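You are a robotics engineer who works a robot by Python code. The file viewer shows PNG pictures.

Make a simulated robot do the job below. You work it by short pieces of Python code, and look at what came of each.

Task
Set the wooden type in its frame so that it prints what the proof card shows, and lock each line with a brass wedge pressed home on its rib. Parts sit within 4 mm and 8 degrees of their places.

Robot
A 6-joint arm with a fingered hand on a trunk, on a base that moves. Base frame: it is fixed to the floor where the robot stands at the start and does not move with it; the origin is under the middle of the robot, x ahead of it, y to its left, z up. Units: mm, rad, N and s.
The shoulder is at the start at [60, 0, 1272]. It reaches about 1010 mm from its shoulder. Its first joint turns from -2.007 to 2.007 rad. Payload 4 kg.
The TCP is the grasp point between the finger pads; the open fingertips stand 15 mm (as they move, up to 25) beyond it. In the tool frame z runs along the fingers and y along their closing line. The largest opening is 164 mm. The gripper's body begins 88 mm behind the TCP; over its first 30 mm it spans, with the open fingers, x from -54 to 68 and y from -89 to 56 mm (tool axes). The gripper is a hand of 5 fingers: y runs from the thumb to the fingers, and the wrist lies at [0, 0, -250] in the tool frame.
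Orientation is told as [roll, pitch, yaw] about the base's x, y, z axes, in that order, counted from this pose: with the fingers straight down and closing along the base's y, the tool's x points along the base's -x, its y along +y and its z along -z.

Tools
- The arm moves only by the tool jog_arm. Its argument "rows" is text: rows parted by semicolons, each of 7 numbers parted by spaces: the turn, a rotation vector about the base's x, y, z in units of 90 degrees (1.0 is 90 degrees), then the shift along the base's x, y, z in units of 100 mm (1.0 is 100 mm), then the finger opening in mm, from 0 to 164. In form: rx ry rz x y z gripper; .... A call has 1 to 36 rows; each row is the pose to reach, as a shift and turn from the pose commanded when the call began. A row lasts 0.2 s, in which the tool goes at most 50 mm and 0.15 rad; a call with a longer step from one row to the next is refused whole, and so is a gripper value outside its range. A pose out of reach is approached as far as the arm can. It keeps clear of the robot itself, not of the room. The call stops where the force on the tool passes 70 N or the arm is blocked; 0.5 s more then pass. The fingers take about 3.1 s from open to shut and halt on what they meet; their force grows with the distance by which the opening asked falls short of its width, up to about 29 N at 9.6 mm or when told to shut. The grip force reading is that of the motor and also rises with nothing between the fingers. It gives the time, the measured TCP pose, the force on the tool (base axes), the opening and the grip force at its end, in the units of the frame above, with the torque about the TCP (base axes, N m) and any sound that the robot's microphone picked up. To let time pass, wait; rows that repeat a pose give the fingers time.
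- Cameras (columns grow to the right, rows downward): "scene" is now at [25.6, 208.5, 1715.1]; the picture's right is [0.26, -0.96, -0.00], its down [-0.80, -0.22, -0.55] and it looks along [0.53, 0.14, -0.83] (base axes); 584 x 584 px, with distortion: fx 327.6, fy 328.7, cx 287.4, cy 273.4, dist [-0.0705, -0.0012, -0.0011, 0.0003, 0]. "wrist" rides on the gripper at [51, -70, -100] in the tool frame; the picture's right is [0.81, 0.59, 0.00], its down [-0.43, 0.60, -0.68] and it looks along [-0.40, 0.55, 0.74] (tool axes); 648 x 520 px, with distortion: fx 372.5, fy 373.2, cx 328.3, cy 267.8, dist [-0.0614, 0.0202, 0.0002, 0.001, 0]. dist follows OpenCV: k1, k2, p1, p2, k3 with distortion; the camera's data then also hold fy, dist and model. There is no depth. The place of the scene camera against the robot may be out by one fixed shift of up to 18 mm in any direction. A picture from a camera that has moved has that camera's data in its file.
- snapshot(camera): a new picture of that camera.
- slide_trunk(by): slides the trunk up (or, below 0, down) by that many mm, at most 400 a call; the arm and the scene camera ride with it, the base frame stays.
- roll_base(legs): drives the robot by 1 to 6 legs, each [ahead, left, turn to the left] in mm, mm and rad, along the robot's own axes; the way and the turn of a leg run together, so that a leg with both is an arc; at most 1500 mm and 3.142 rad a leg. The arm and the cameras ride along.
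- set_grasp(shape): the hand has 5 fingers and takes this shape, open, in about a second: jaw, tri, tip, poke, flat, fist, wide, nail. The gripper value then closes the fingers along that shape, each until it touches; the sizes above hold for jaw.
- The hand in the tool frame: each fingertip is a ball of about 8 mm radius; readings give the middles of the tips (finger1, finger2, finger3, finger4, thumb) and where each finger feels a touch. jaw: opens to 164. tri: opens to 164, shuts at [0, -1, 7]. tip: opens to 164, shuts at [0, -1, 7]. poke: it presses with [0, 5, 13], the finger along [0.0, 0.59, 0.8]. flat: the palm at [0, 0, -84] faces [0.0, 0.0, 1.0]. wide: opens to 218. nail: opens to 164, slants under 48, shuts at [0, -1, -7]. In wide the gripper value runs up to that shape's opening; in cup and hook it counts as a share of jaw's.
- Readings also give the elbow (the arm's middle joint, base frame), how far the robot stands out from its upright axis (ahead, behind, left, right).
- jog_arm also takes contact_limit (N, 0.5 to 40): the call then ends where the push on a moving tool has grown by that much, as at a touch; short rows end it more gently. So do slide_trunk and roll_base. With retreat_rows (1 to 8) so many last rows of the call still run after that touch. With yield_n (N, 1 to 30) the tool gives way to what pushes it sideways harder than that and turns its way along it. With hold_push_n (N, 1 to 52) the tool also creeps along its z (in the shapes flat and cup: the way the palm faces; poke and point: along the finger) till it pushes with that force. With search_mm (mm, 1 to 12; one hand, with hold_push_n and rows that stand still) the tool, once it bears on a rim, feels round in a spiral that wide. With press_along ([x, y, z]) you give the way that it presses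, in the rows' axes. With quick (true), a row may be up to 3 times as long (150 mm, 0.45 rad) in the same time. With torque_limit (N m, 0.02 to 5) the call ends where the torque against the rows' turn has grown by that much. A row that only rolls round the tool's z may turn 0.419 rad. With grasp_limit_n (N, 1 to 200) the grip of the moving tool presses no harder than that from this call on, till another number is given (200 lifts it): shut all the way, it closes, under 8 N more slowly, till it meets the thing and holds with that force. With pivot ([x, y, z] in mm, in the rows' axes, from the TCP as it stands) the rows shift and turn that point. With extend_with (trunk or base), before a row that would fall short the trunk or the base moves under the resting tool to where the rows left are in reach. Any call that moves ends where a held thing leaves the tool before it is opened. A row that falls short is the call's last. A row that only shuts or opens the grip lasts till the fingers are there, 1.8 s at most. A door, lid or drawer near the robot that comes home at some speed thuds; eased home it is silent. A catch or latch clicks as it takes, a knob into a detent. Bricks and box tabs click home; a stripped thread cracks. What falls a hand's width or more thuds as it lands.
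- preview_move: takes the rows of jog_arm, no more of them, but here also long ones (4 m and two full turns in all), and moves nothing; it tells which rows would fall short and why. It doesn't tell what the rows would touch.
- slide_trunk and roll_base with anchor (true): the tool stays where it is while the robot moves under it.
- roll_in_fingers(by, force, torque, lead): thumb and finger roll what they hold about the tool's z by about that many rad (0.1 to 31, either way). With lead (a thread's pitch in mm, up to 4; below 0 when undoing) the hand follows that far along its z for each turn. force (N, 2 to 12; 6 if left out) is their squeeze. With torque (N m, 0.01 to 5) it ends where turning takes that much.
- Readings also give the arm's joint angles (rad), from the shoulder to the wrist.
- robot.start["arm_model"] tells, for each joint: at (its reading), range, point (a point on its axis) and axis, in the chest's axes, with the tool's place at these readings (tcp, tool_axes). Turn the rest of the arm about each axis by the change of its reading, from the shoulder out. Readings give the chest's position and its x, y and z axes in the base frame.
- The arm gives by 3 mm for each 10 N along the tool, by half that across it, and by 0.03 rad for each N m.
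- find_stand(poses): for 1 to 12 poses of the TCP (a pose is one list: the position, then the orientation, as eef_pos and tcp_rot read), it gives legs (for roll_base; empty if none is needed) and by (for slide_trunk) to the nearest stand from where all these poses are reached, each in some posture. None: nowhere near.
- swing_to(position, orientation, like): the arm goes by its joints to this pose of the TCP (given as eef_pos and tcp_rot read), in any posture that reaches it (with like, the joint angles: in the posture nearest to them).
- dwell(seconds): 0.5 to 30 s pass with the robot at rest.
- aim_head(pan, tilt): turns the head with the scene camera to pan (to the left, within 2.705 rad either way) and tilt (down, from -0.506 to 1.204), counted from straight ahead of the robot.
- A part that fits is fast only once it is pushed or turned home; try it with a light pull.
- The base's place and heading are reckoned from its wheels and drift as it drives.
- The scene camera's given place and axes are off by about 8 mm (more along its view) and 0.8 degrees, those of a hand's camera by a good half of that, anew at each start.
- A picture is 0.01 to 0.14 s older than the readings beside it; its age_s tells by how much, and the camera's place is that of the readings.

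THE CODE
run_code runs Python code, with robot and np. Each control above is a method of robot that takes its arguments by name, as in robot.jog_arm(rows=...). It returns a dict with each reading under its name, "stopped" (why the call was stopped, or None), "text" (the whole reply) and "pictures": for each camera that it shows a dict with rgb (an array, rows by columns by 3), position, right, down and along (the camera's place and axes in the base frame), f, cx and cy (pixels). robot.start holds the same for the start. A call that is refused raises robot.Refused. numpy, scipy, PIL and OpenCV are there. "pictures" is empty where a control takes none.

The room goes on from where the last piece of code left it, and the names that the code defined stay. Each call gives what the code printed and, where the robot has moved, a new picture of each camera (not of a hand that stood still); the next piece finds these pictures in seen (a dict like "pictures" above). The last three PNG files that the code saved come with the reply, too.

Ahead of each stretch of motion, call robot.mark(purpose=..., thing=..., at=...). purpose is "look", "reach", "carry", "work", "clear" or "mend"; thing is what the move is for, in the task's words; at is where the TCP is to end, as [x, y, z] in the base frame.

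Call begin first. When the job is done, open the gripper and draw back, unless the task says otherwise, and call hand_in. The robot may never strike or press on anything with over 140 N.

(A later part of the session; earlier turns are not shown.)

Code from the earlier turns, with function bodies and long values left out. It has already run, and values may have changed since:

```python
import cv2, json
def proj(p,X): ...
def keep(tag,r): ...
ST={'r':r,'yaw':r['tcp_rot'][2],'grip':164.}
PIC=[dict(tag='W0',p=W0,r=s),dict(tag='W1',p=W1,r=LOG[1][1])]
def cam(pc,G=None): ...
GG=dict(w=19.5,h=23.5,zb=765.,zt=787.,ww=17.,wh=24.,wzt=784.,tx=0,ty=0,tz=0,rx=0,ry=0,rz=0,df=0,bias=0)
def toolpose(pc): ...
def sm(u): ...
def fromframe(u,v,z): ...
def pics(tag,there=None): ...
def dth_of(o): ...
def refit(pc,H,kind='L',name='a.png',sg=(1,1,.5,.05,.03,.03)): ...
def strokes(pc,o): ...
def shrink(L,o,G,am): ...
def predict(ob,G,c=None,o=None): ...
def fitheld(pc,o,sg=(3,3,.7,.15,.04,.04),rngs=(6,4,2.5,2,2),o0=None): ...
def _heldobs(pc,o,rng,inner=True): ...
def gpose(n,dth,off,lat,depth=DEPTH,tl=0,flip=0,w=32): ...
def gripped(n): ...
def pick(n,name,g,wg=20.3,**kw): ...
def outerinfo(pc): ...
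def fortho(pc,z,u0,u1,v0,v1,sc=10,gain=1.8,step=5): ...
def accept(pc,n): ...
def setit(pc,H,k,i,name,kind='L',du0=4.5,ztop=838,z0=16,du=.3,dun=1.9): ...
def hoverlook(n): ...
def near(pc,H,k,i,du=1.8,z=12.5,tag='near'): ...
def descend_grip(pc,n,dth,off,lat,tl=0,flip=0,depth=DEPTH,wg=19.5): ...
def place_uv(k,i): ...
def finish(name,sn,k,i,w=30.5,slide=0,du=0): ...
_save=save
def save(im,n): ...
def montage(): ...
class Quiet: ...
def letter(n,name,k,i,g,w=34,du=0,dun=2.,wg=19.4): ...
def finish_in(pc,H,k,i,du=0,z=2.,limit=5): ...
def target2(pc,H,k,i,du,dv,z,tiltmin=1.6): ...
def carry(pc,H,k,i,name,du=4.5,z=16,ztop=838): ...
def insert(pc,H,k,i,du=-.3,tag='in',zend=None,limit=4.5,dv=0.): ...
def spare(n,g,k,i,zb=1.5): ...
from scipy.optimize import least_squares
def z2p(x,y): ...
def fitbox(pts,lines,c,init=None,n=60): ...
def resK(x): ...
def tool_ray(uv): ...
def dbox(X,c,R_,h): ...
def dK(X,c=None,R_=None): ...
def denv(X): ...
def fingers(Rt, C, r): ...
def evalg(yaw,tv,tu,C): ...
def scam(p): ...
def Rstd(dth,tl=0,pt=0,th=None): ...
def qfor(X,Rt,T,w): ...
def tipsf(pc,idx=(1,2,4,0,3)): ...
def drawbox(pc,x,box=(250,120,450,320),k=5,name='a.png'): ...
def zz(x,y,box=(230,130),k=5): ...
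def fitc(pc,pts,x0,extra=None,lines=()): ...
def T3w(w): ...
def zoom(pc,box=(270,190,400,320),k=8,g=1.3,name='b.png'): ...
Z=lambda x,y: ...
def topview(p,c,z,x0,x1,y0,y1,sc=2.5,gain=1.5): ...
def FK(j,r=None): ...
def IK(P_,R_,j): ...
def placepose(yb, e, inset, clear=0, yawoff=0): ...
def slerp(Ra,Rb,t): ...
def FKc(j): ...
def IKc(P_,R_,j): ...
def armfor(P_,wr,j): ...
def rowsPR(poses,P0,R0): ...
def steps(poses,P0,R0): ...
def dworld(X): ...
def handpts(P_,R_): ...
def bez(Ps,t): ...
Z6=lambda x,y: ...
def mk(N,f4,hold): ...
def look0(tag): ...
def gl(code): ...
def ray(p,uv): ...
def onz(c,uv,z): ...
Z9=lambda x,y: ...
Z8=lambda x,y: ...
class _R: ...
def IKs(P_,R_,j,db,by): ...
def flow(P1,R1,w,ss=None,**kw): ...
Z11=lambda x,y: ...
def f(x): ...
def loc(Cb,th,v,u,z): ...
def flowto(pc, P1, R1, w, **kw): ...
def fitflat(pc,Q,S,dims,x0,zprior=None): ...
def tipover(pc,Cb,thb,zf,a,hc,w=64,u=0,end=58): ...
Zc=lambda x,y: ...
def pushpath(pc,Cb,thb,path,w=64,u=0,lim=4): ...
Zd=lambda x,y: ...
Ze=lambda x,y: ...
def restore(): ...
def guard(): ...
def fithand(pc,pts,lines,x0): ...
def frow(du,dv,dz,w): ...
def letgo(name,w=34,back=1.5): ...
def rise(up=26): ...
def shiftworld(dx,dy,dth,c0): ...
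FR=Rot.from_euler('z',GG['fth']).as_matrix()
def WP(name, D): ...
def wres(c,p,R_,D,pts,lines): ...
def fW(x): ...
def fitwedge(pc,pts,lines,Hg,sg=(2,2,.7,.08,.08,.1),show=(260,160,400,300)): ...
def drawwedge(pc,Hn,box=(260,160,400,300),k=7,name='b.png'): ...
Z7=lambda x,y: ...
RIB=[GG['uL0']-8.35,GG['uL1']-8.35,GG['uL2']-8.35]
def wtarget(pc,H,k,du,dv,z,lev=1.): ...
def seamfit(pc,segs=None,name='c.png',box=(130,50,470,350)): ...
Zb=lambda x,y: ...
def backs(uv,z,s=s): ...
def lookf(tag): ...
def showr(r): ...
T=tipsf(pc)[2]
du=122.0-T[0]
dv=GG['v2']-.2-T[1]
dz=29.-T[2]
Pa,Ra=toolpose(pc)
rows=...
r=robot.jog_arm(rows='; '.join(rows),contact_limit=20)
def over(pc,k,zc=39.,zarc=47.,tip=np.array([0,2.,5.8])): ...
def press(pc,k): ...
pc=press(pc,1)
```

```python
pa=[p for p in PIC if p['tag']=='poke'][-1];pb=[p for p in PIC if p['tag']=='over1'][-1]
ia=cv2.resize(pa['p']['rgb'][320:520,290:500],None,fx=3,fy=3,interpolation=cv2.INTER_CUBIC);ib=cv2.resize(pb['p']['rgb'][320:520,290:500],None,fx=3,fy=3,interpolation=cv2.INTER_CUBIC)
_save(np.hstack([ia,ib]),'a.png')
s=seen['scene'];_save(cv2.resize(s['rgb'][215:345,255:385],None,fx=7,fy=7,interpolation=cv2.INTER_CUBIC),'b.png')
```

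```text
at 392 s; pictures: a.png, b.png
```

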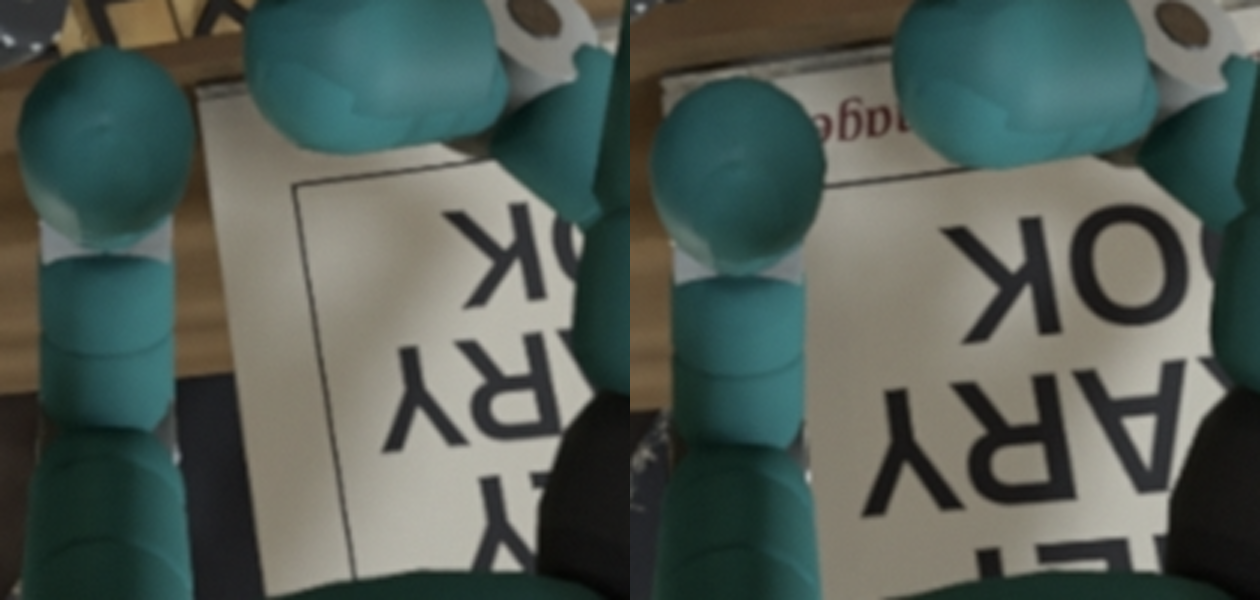

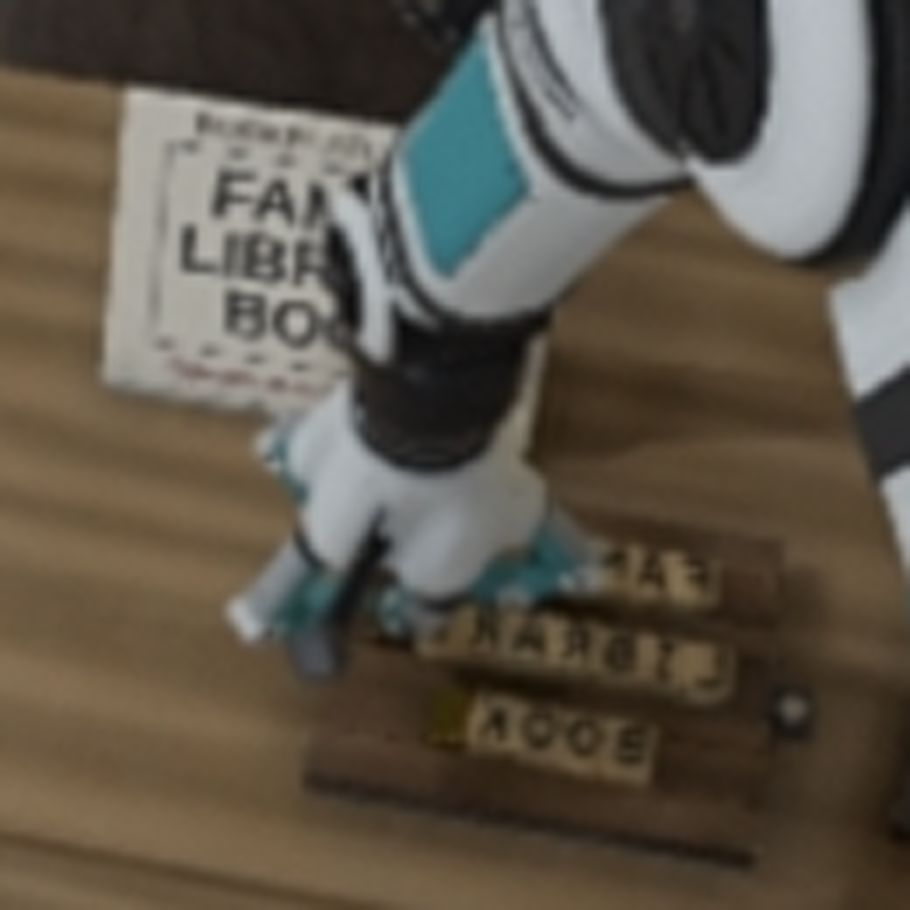

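```python
A_=[(441,211),(463,306),(383,452),(399,348),(455,341),(197,90),(547,298)]
B_=[(939,228),(962,343),(862,517),(886,391),(950,383),(663,79),(1061,333)]
ca,cb=cam(pa),cam(pb);Xs=[]
for a_,b_ in zip(A_,B_):
    ua=zz(*a_,(290,320),3);ub=zz(b_[0]-630,b_[1],(290,320),3)
    s_=least_squares(lambda X:np.r_[proj(ca,X[None])[0]-ua,proj(cb,X[None])[0]-ub],[730,500,800.]);Xs.append(s_.x);print(s_.x.round(1),s_.fun.round(1))
```

```text
[728.1 508.4 797.3] [ 0.1  0.6 -0.  -0.5]
[739.1 510.  817.4] [ 0.2  0.7 -0.1 -0.6]
[753.8 485.6 844.7] [ 0.2  0.6 -0.2 -0.5]
[745.2 493.1 823.6] [ 0.1  0.5 -0.1 -0.4]
[741.2 506.5 824.6] [ 0.1  0.4 -0.1 -0.3]
[712.5 450.1 762.8] [ 0.  -0.1 -0.   0.1]
[737.8 530.1 817.8] [ 0.1  0.5 -0.1 -0.4]
at 392 s; pictures: none, as the robot has not moved
```

```python
pc=over(pc,0,tip=np.array([-.4,0,6.5]))
```

```text
t 393.9 pos [638.9, 485.5, 813.1] F [0.7, -0.4, -0.1] thumb [0.3, -0.5, 6.8] stop None
31 shift [ 0.52  0.    0.07  0.03  0.15 -0.05] rms 0.5130293910883318 tool [639.8  485.82 813.43]
thumb [143.77  44.69  35.57] wedge 141.69348151012508 44.12857175801235
at 394 s; pictures: scene, wrist, c.png, a.png
```

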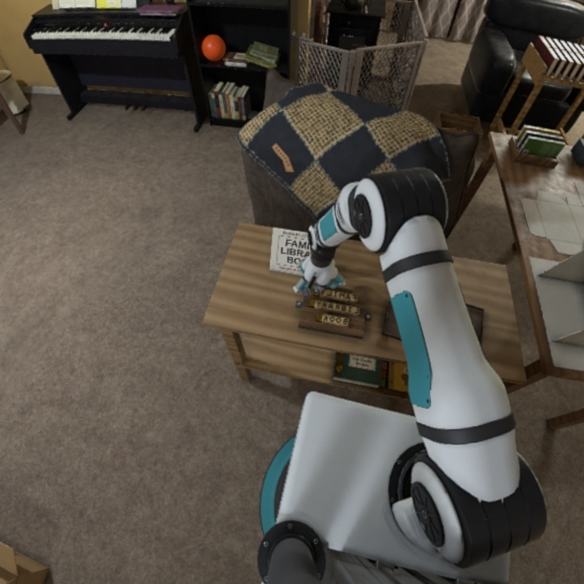

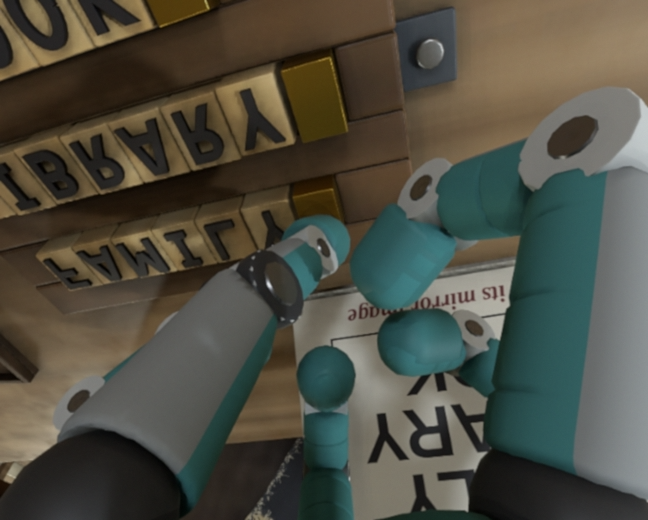

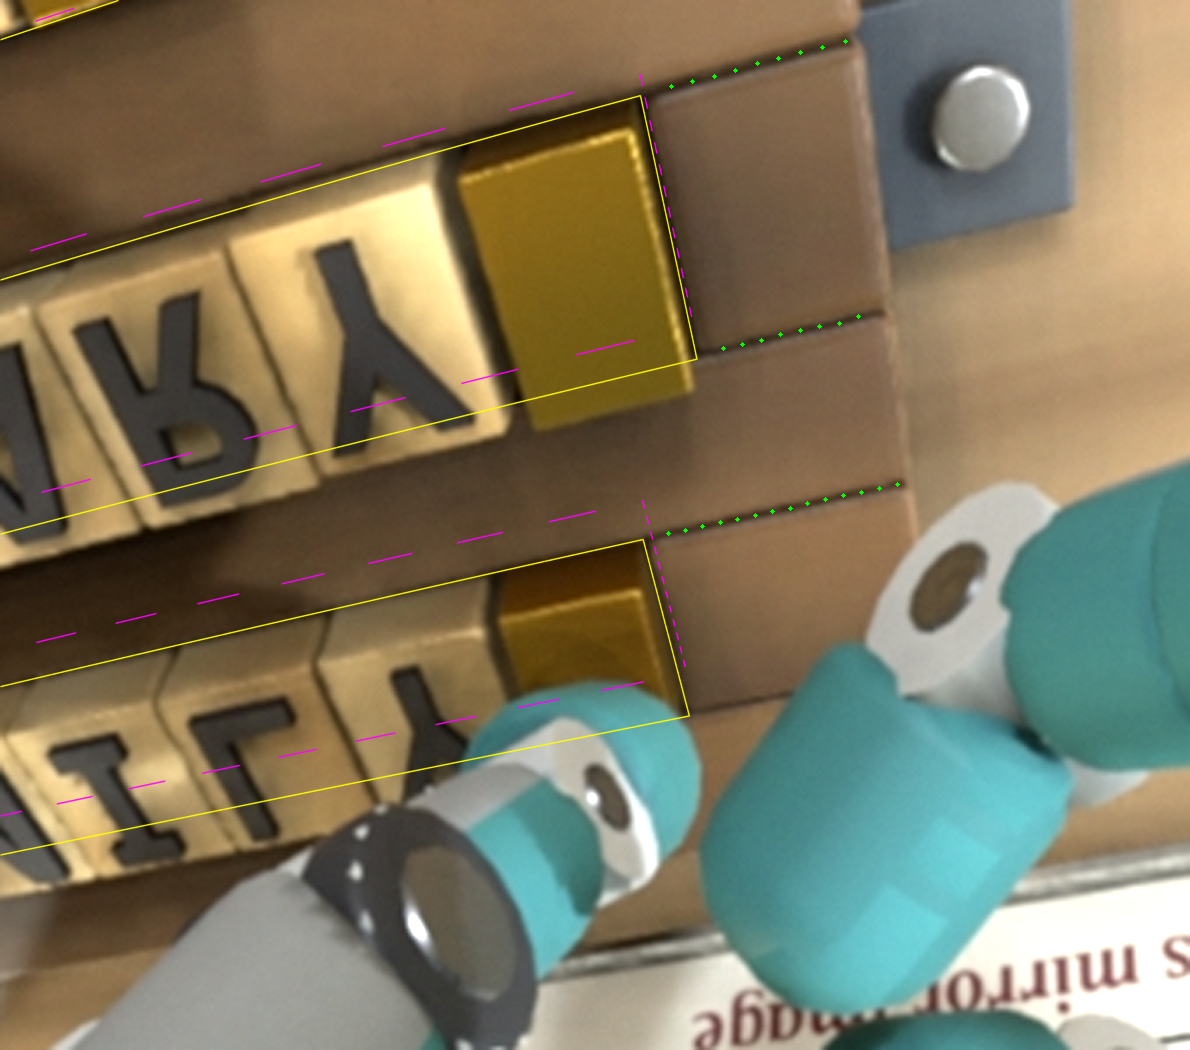

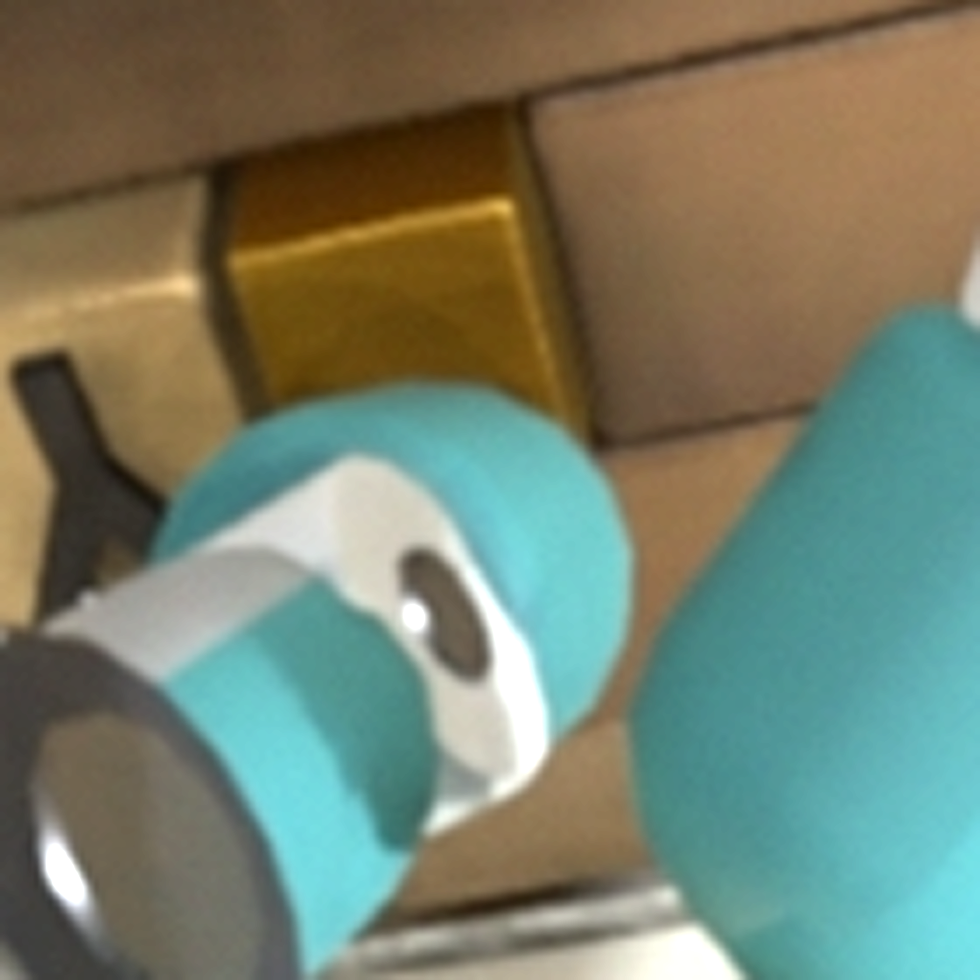

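```python
pc=press(pc,0)
```

```text
t 396.8 pos [637.1, 484.3, 804.5] F [-1.0, 0.8, 4.7] thumb [-0.2, -0.1, 6.1] stop stopped in row 11: the force on the tool changed by as much as was asked; the commanded pose now lies on the row's line, as far along as the tool got
     touch: [-, -, -, -, [0.6, -0.4, 16.4]]
     heard: snap
28 shift [ 0.62  0.   -0.34  0.05  0.2  -0.19] rms 0.5785697028196743 tool [638.25 484.23 805.52]
[141.95  43.61  28.36]
at 397 s; pictures: scene, wrist, c.png, a.png
```

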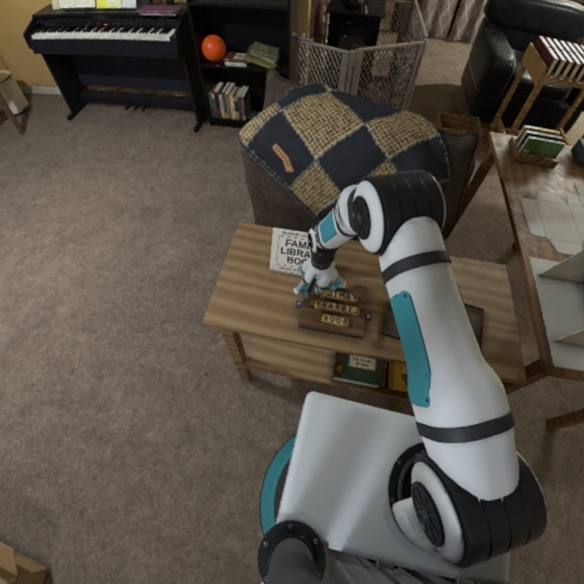

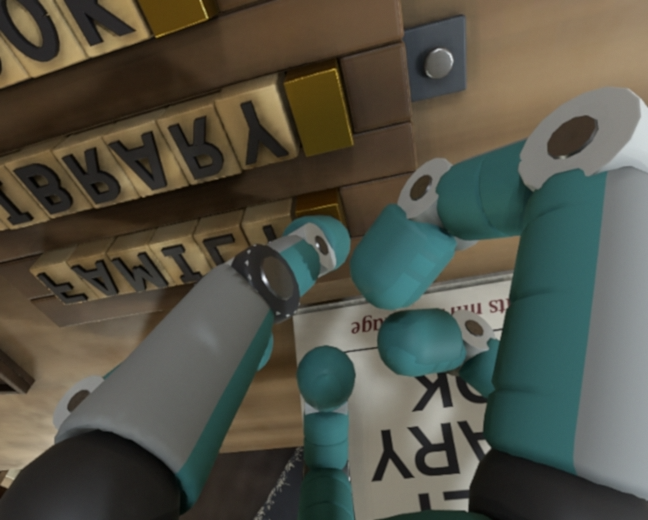

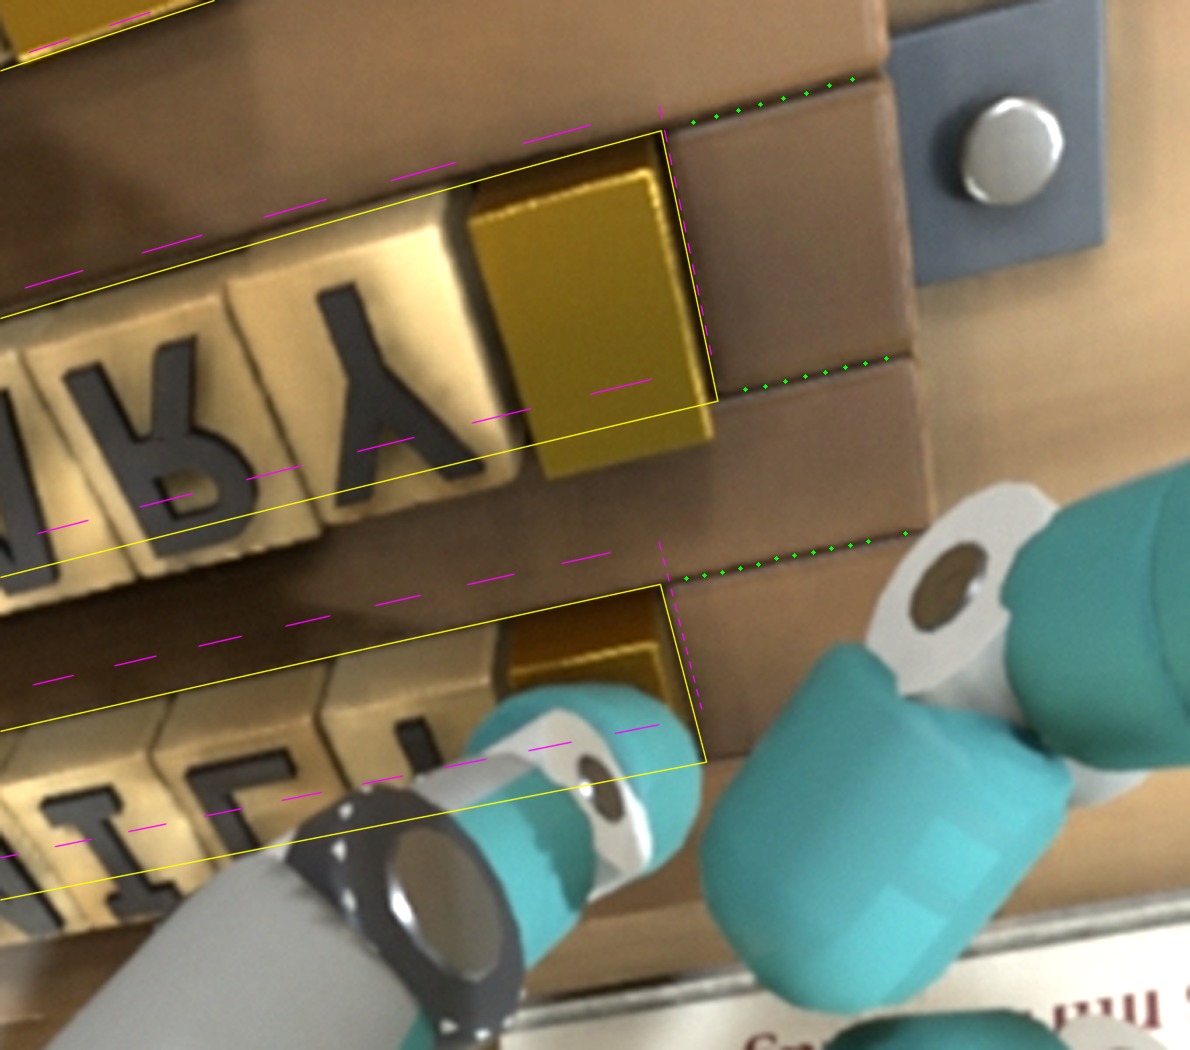

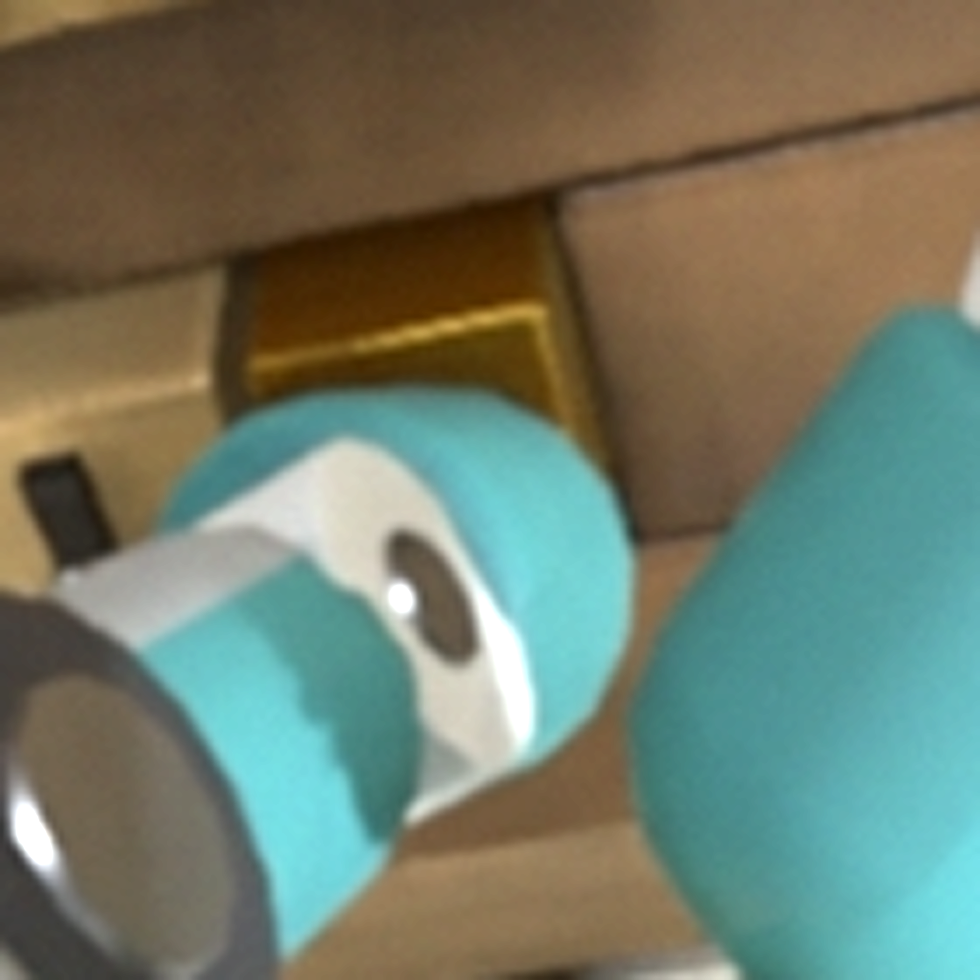

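```python
Pa,Ra=toolpose(pc);P1=np.array([556.,432.,940.]);d=P1-Pa
D=[[0,0,6],[0,0,22],[d[0]*.06,d[1]*.06,48],[d[0]*.25,d[1]*.25,78],[d[0]*.52,d[1]*.52,104],[d[0]*.78,d[1]*.78,122],[d[0]*.94,d[1]*.94,d[2]-3],d]
rows='; '.join('0 0 0 %.5f %.5f %.5f 0'%tuple(np.array(x)/100) for x in D)
pv=robot.preview_move(rows=rows);print(pv['text'][:400])
robot.mark(purpose='clear',thing='brass wedge',at=[round(x) for x in P1])
r=robot.jog_arm(rows=rows);showr(r)
r=robot.set_grasp(shape='jaw');ST['r']=r;ST['grip']=164;showr(r);print(r['width'])
keep('final',r)
pc=look0('final');pc['frame']=True;seamfit(pc,box=(150,20,490,320))
zoom(pc,(170,40,450,260),4,1.5,'a.png')
s=robot.snapshot(camera='scene')['pictures']['scene'];_save(np.clip(cv2.resize(s['rgb'][215:345,255:385],None,fx=7,fy=7,interpolation=cv2.INTER_CUBIC)*1.3,0,255).astype(np.uint8),'b.png')
```

```text
every row is in reach
fingertips at the last pose, as now bent (base frame): [[535.0, 451.0, 969.0], [568.0, 455.0, 969.0], [581.0, 426.0, 969.0], [557.0, 404.0, 969.0], [555.0, 432.0, 931.0]]
t 398.8 pos [554.7, 432.4, 937.8] F [0.4, -0.2, -0.1] thumb [-0.4, 0.2, 6.8] stop None
t 399.7 pos [554.9, 432.5, 937.5] F [0.7, 0.0, 0.0] thumb [-0.3, -87.6, 7.3] stop None
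159.7
23 shift [ 0.6   0.    0.57  0.12 -0.2  -0.02] rms 0.33791741894814437 tool [555.08 433.45 938.89]
at 400 s; pictures: scene, wrist, c.png, a.png, b.png
```

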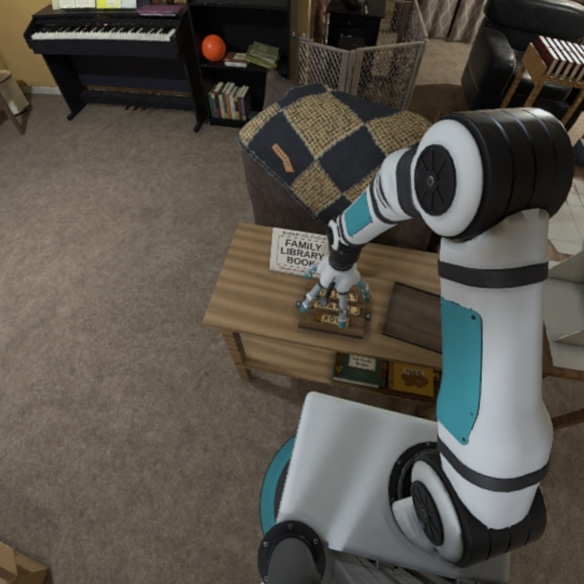

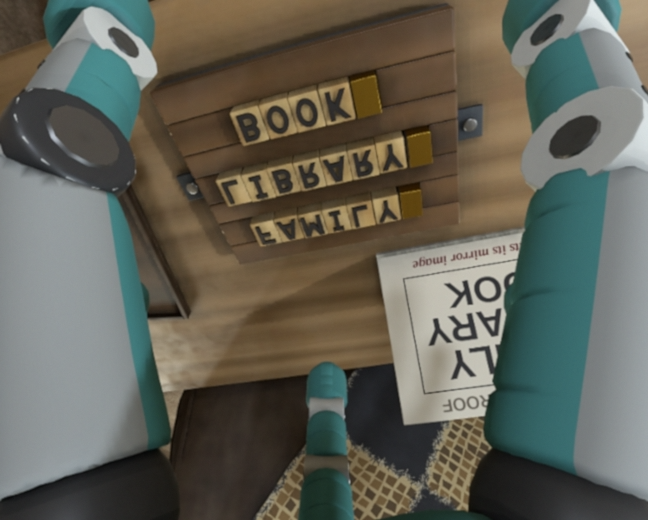

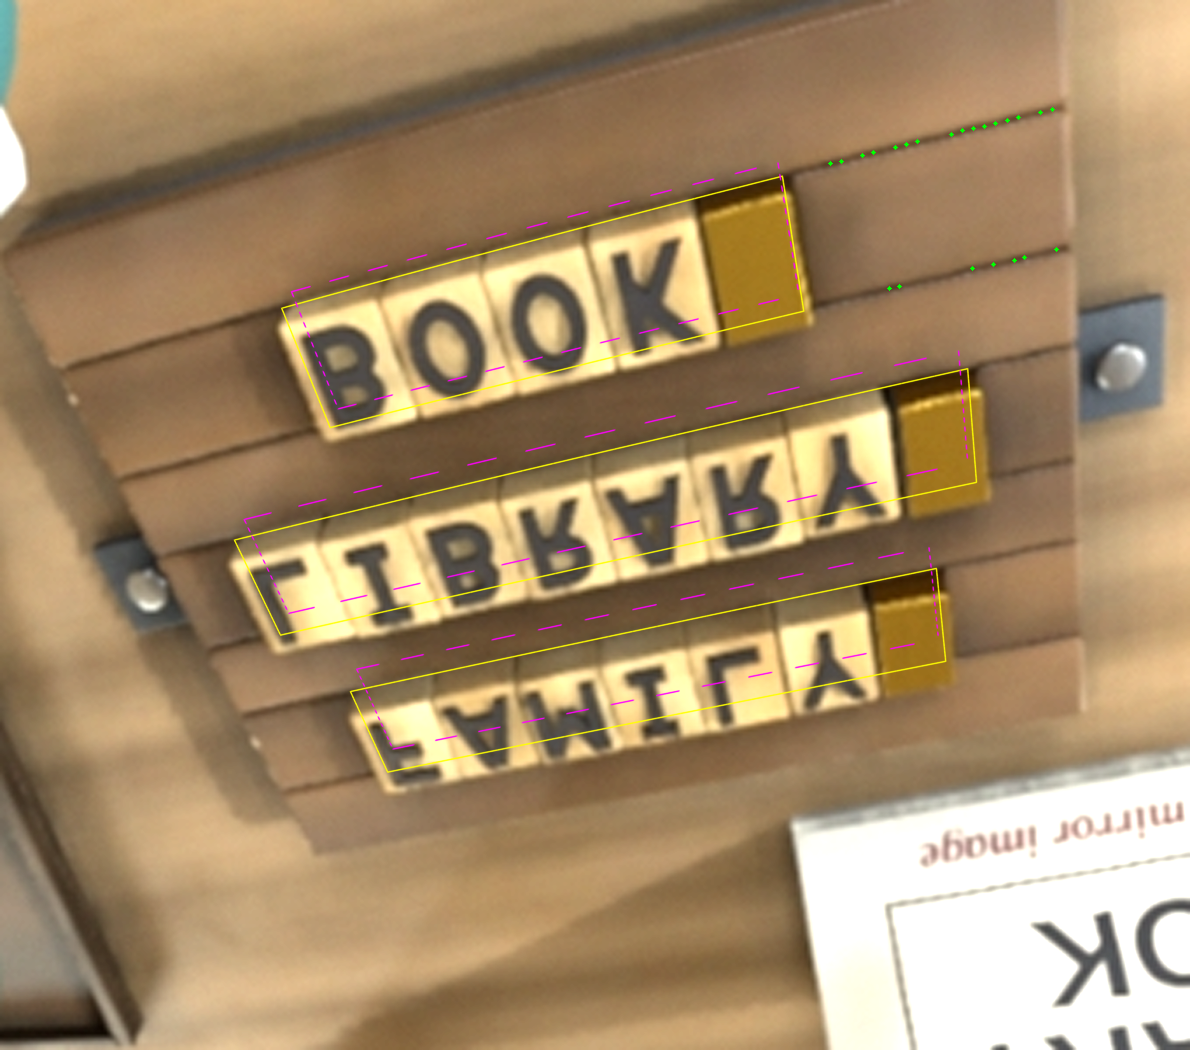

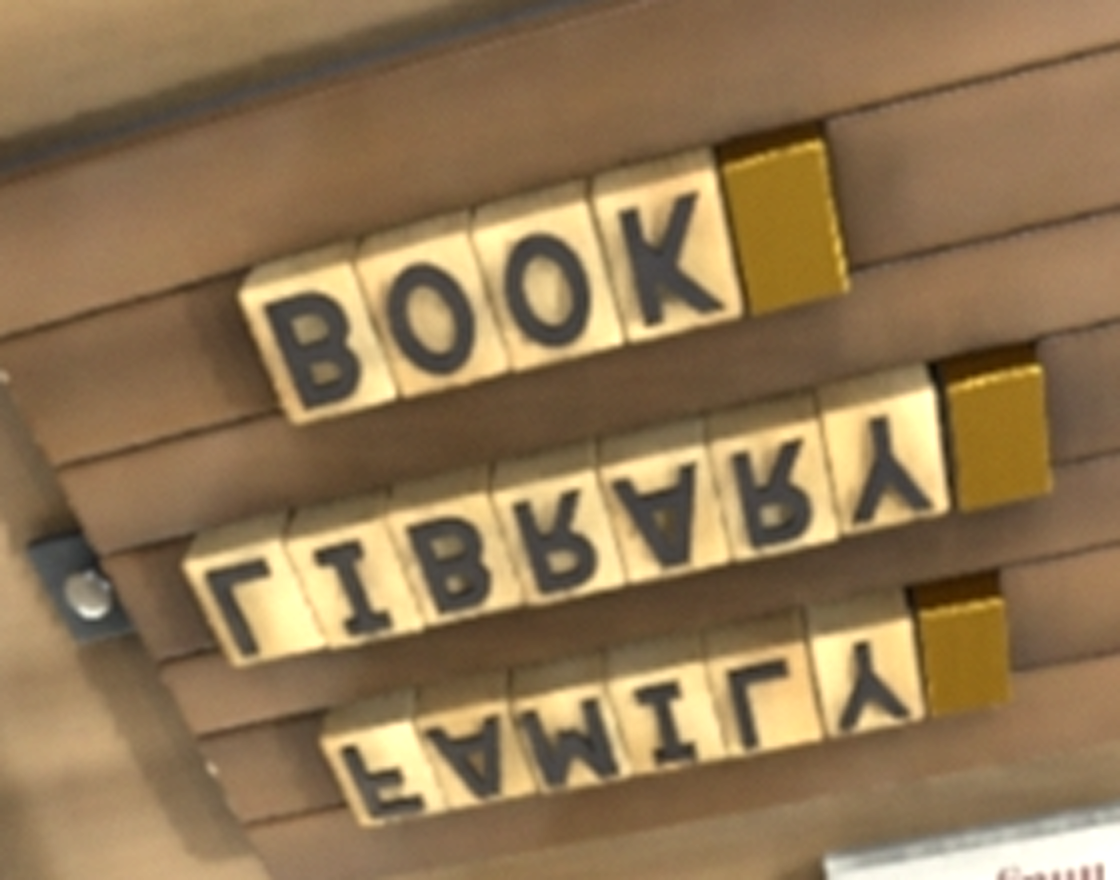

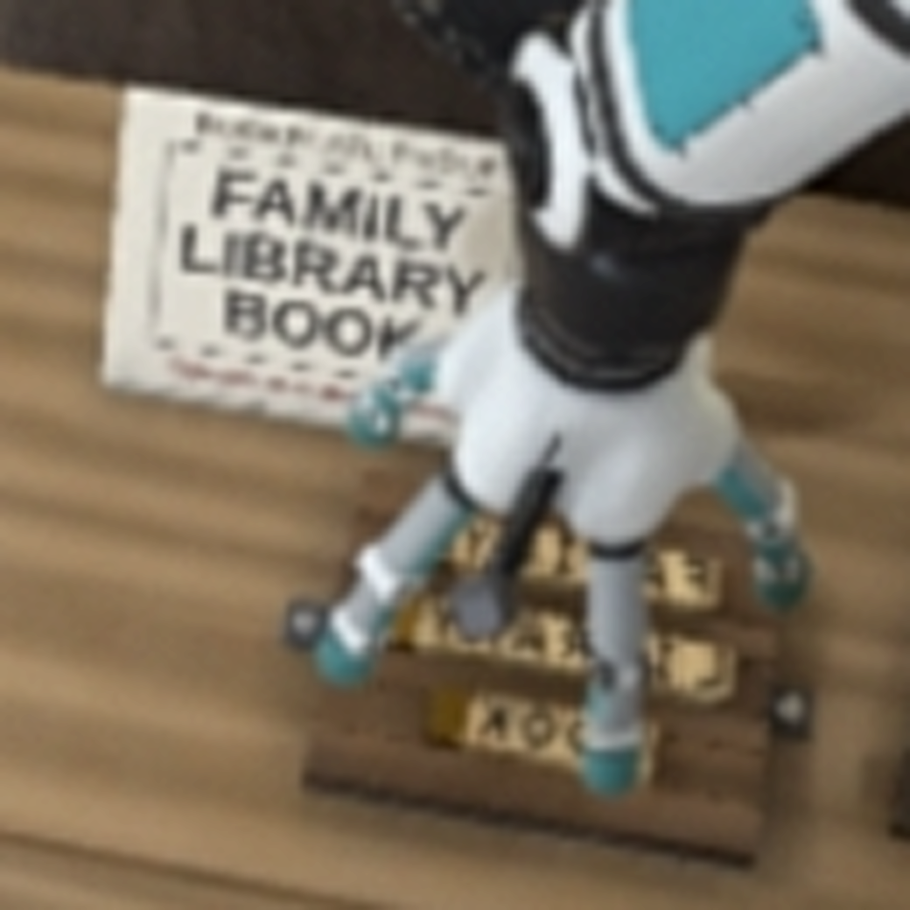

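```python
c=cam(pc);k=6
us=np.arange(-10,175,1/k);vs=np.arange(66,-66,-1/k)   # u to the right = the mirror image, i.e. the print
U,V=np.meshgrid(us,vs);O_=fromframe(0,0,21.2)
X=O_+U.reshape(-1,1)*(fromframe(1,0,21.2)-O_)+V.reshape(-1,1)*(fromframe(0,1,21.2)-O_)
uv=proj(c,X).reshape(*U.shape,2).astype(np.float32)
im=np.clip(cv2.remap(pc['p']['rgb'],uv[...,0],uv[...,1],cv2.INTER_CUBIC)*1.25,0,255).astype(np.uint8)
px=lambda u,v:(int((u+10)*k),int((66-v)*k))
for kk,(vc,uR,n) in enumerate(((GG['v0'],GG['uR0'],6),(0,0,7),(GG['v2'],GG['uR2'],4))):
    pitch=(RIB[kk]-8-uR)/n
    for i in range(n+1): cv2.line(im,px(uR+i*pitch,vc+15),px(uR+i*pitch,vc+12),(255,0,0),1);cv2.line(im,px(uR+i*pitch,vc-15),px(uR+i*pitch,vc-12),(255,0,0),1)
    cv2.rectangle(im,px(RIB[kk]-8,vc+12.1),px(RIB[kk]+8,vc-12.1),(0,255,255),1)
cv2.line(im,px(0,-62),px(4,-62),(255,255,255),3);cv2.putText(im,'4 mm',px(6,-63),0,.6,(255,255,255),1)
_save(im,'a.png')
```

```text
at 400 s; pictures: a.png
```

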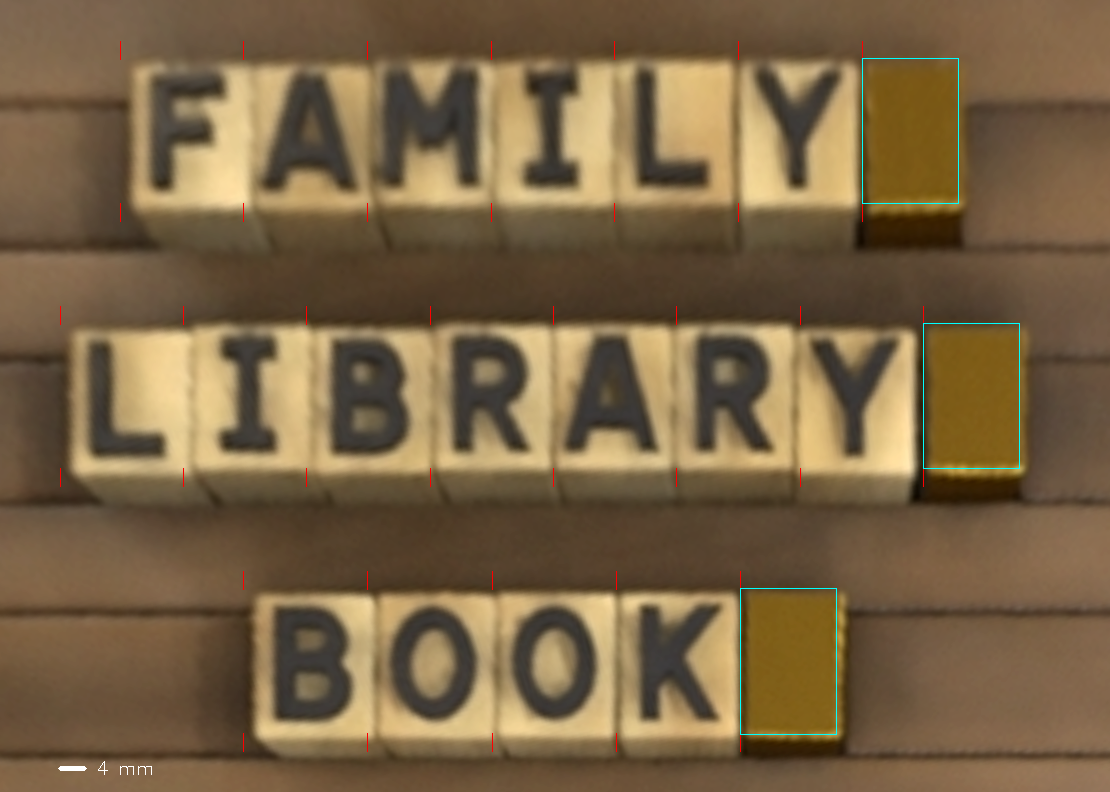

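Request:
hand_in()

```text
Handed in.
```

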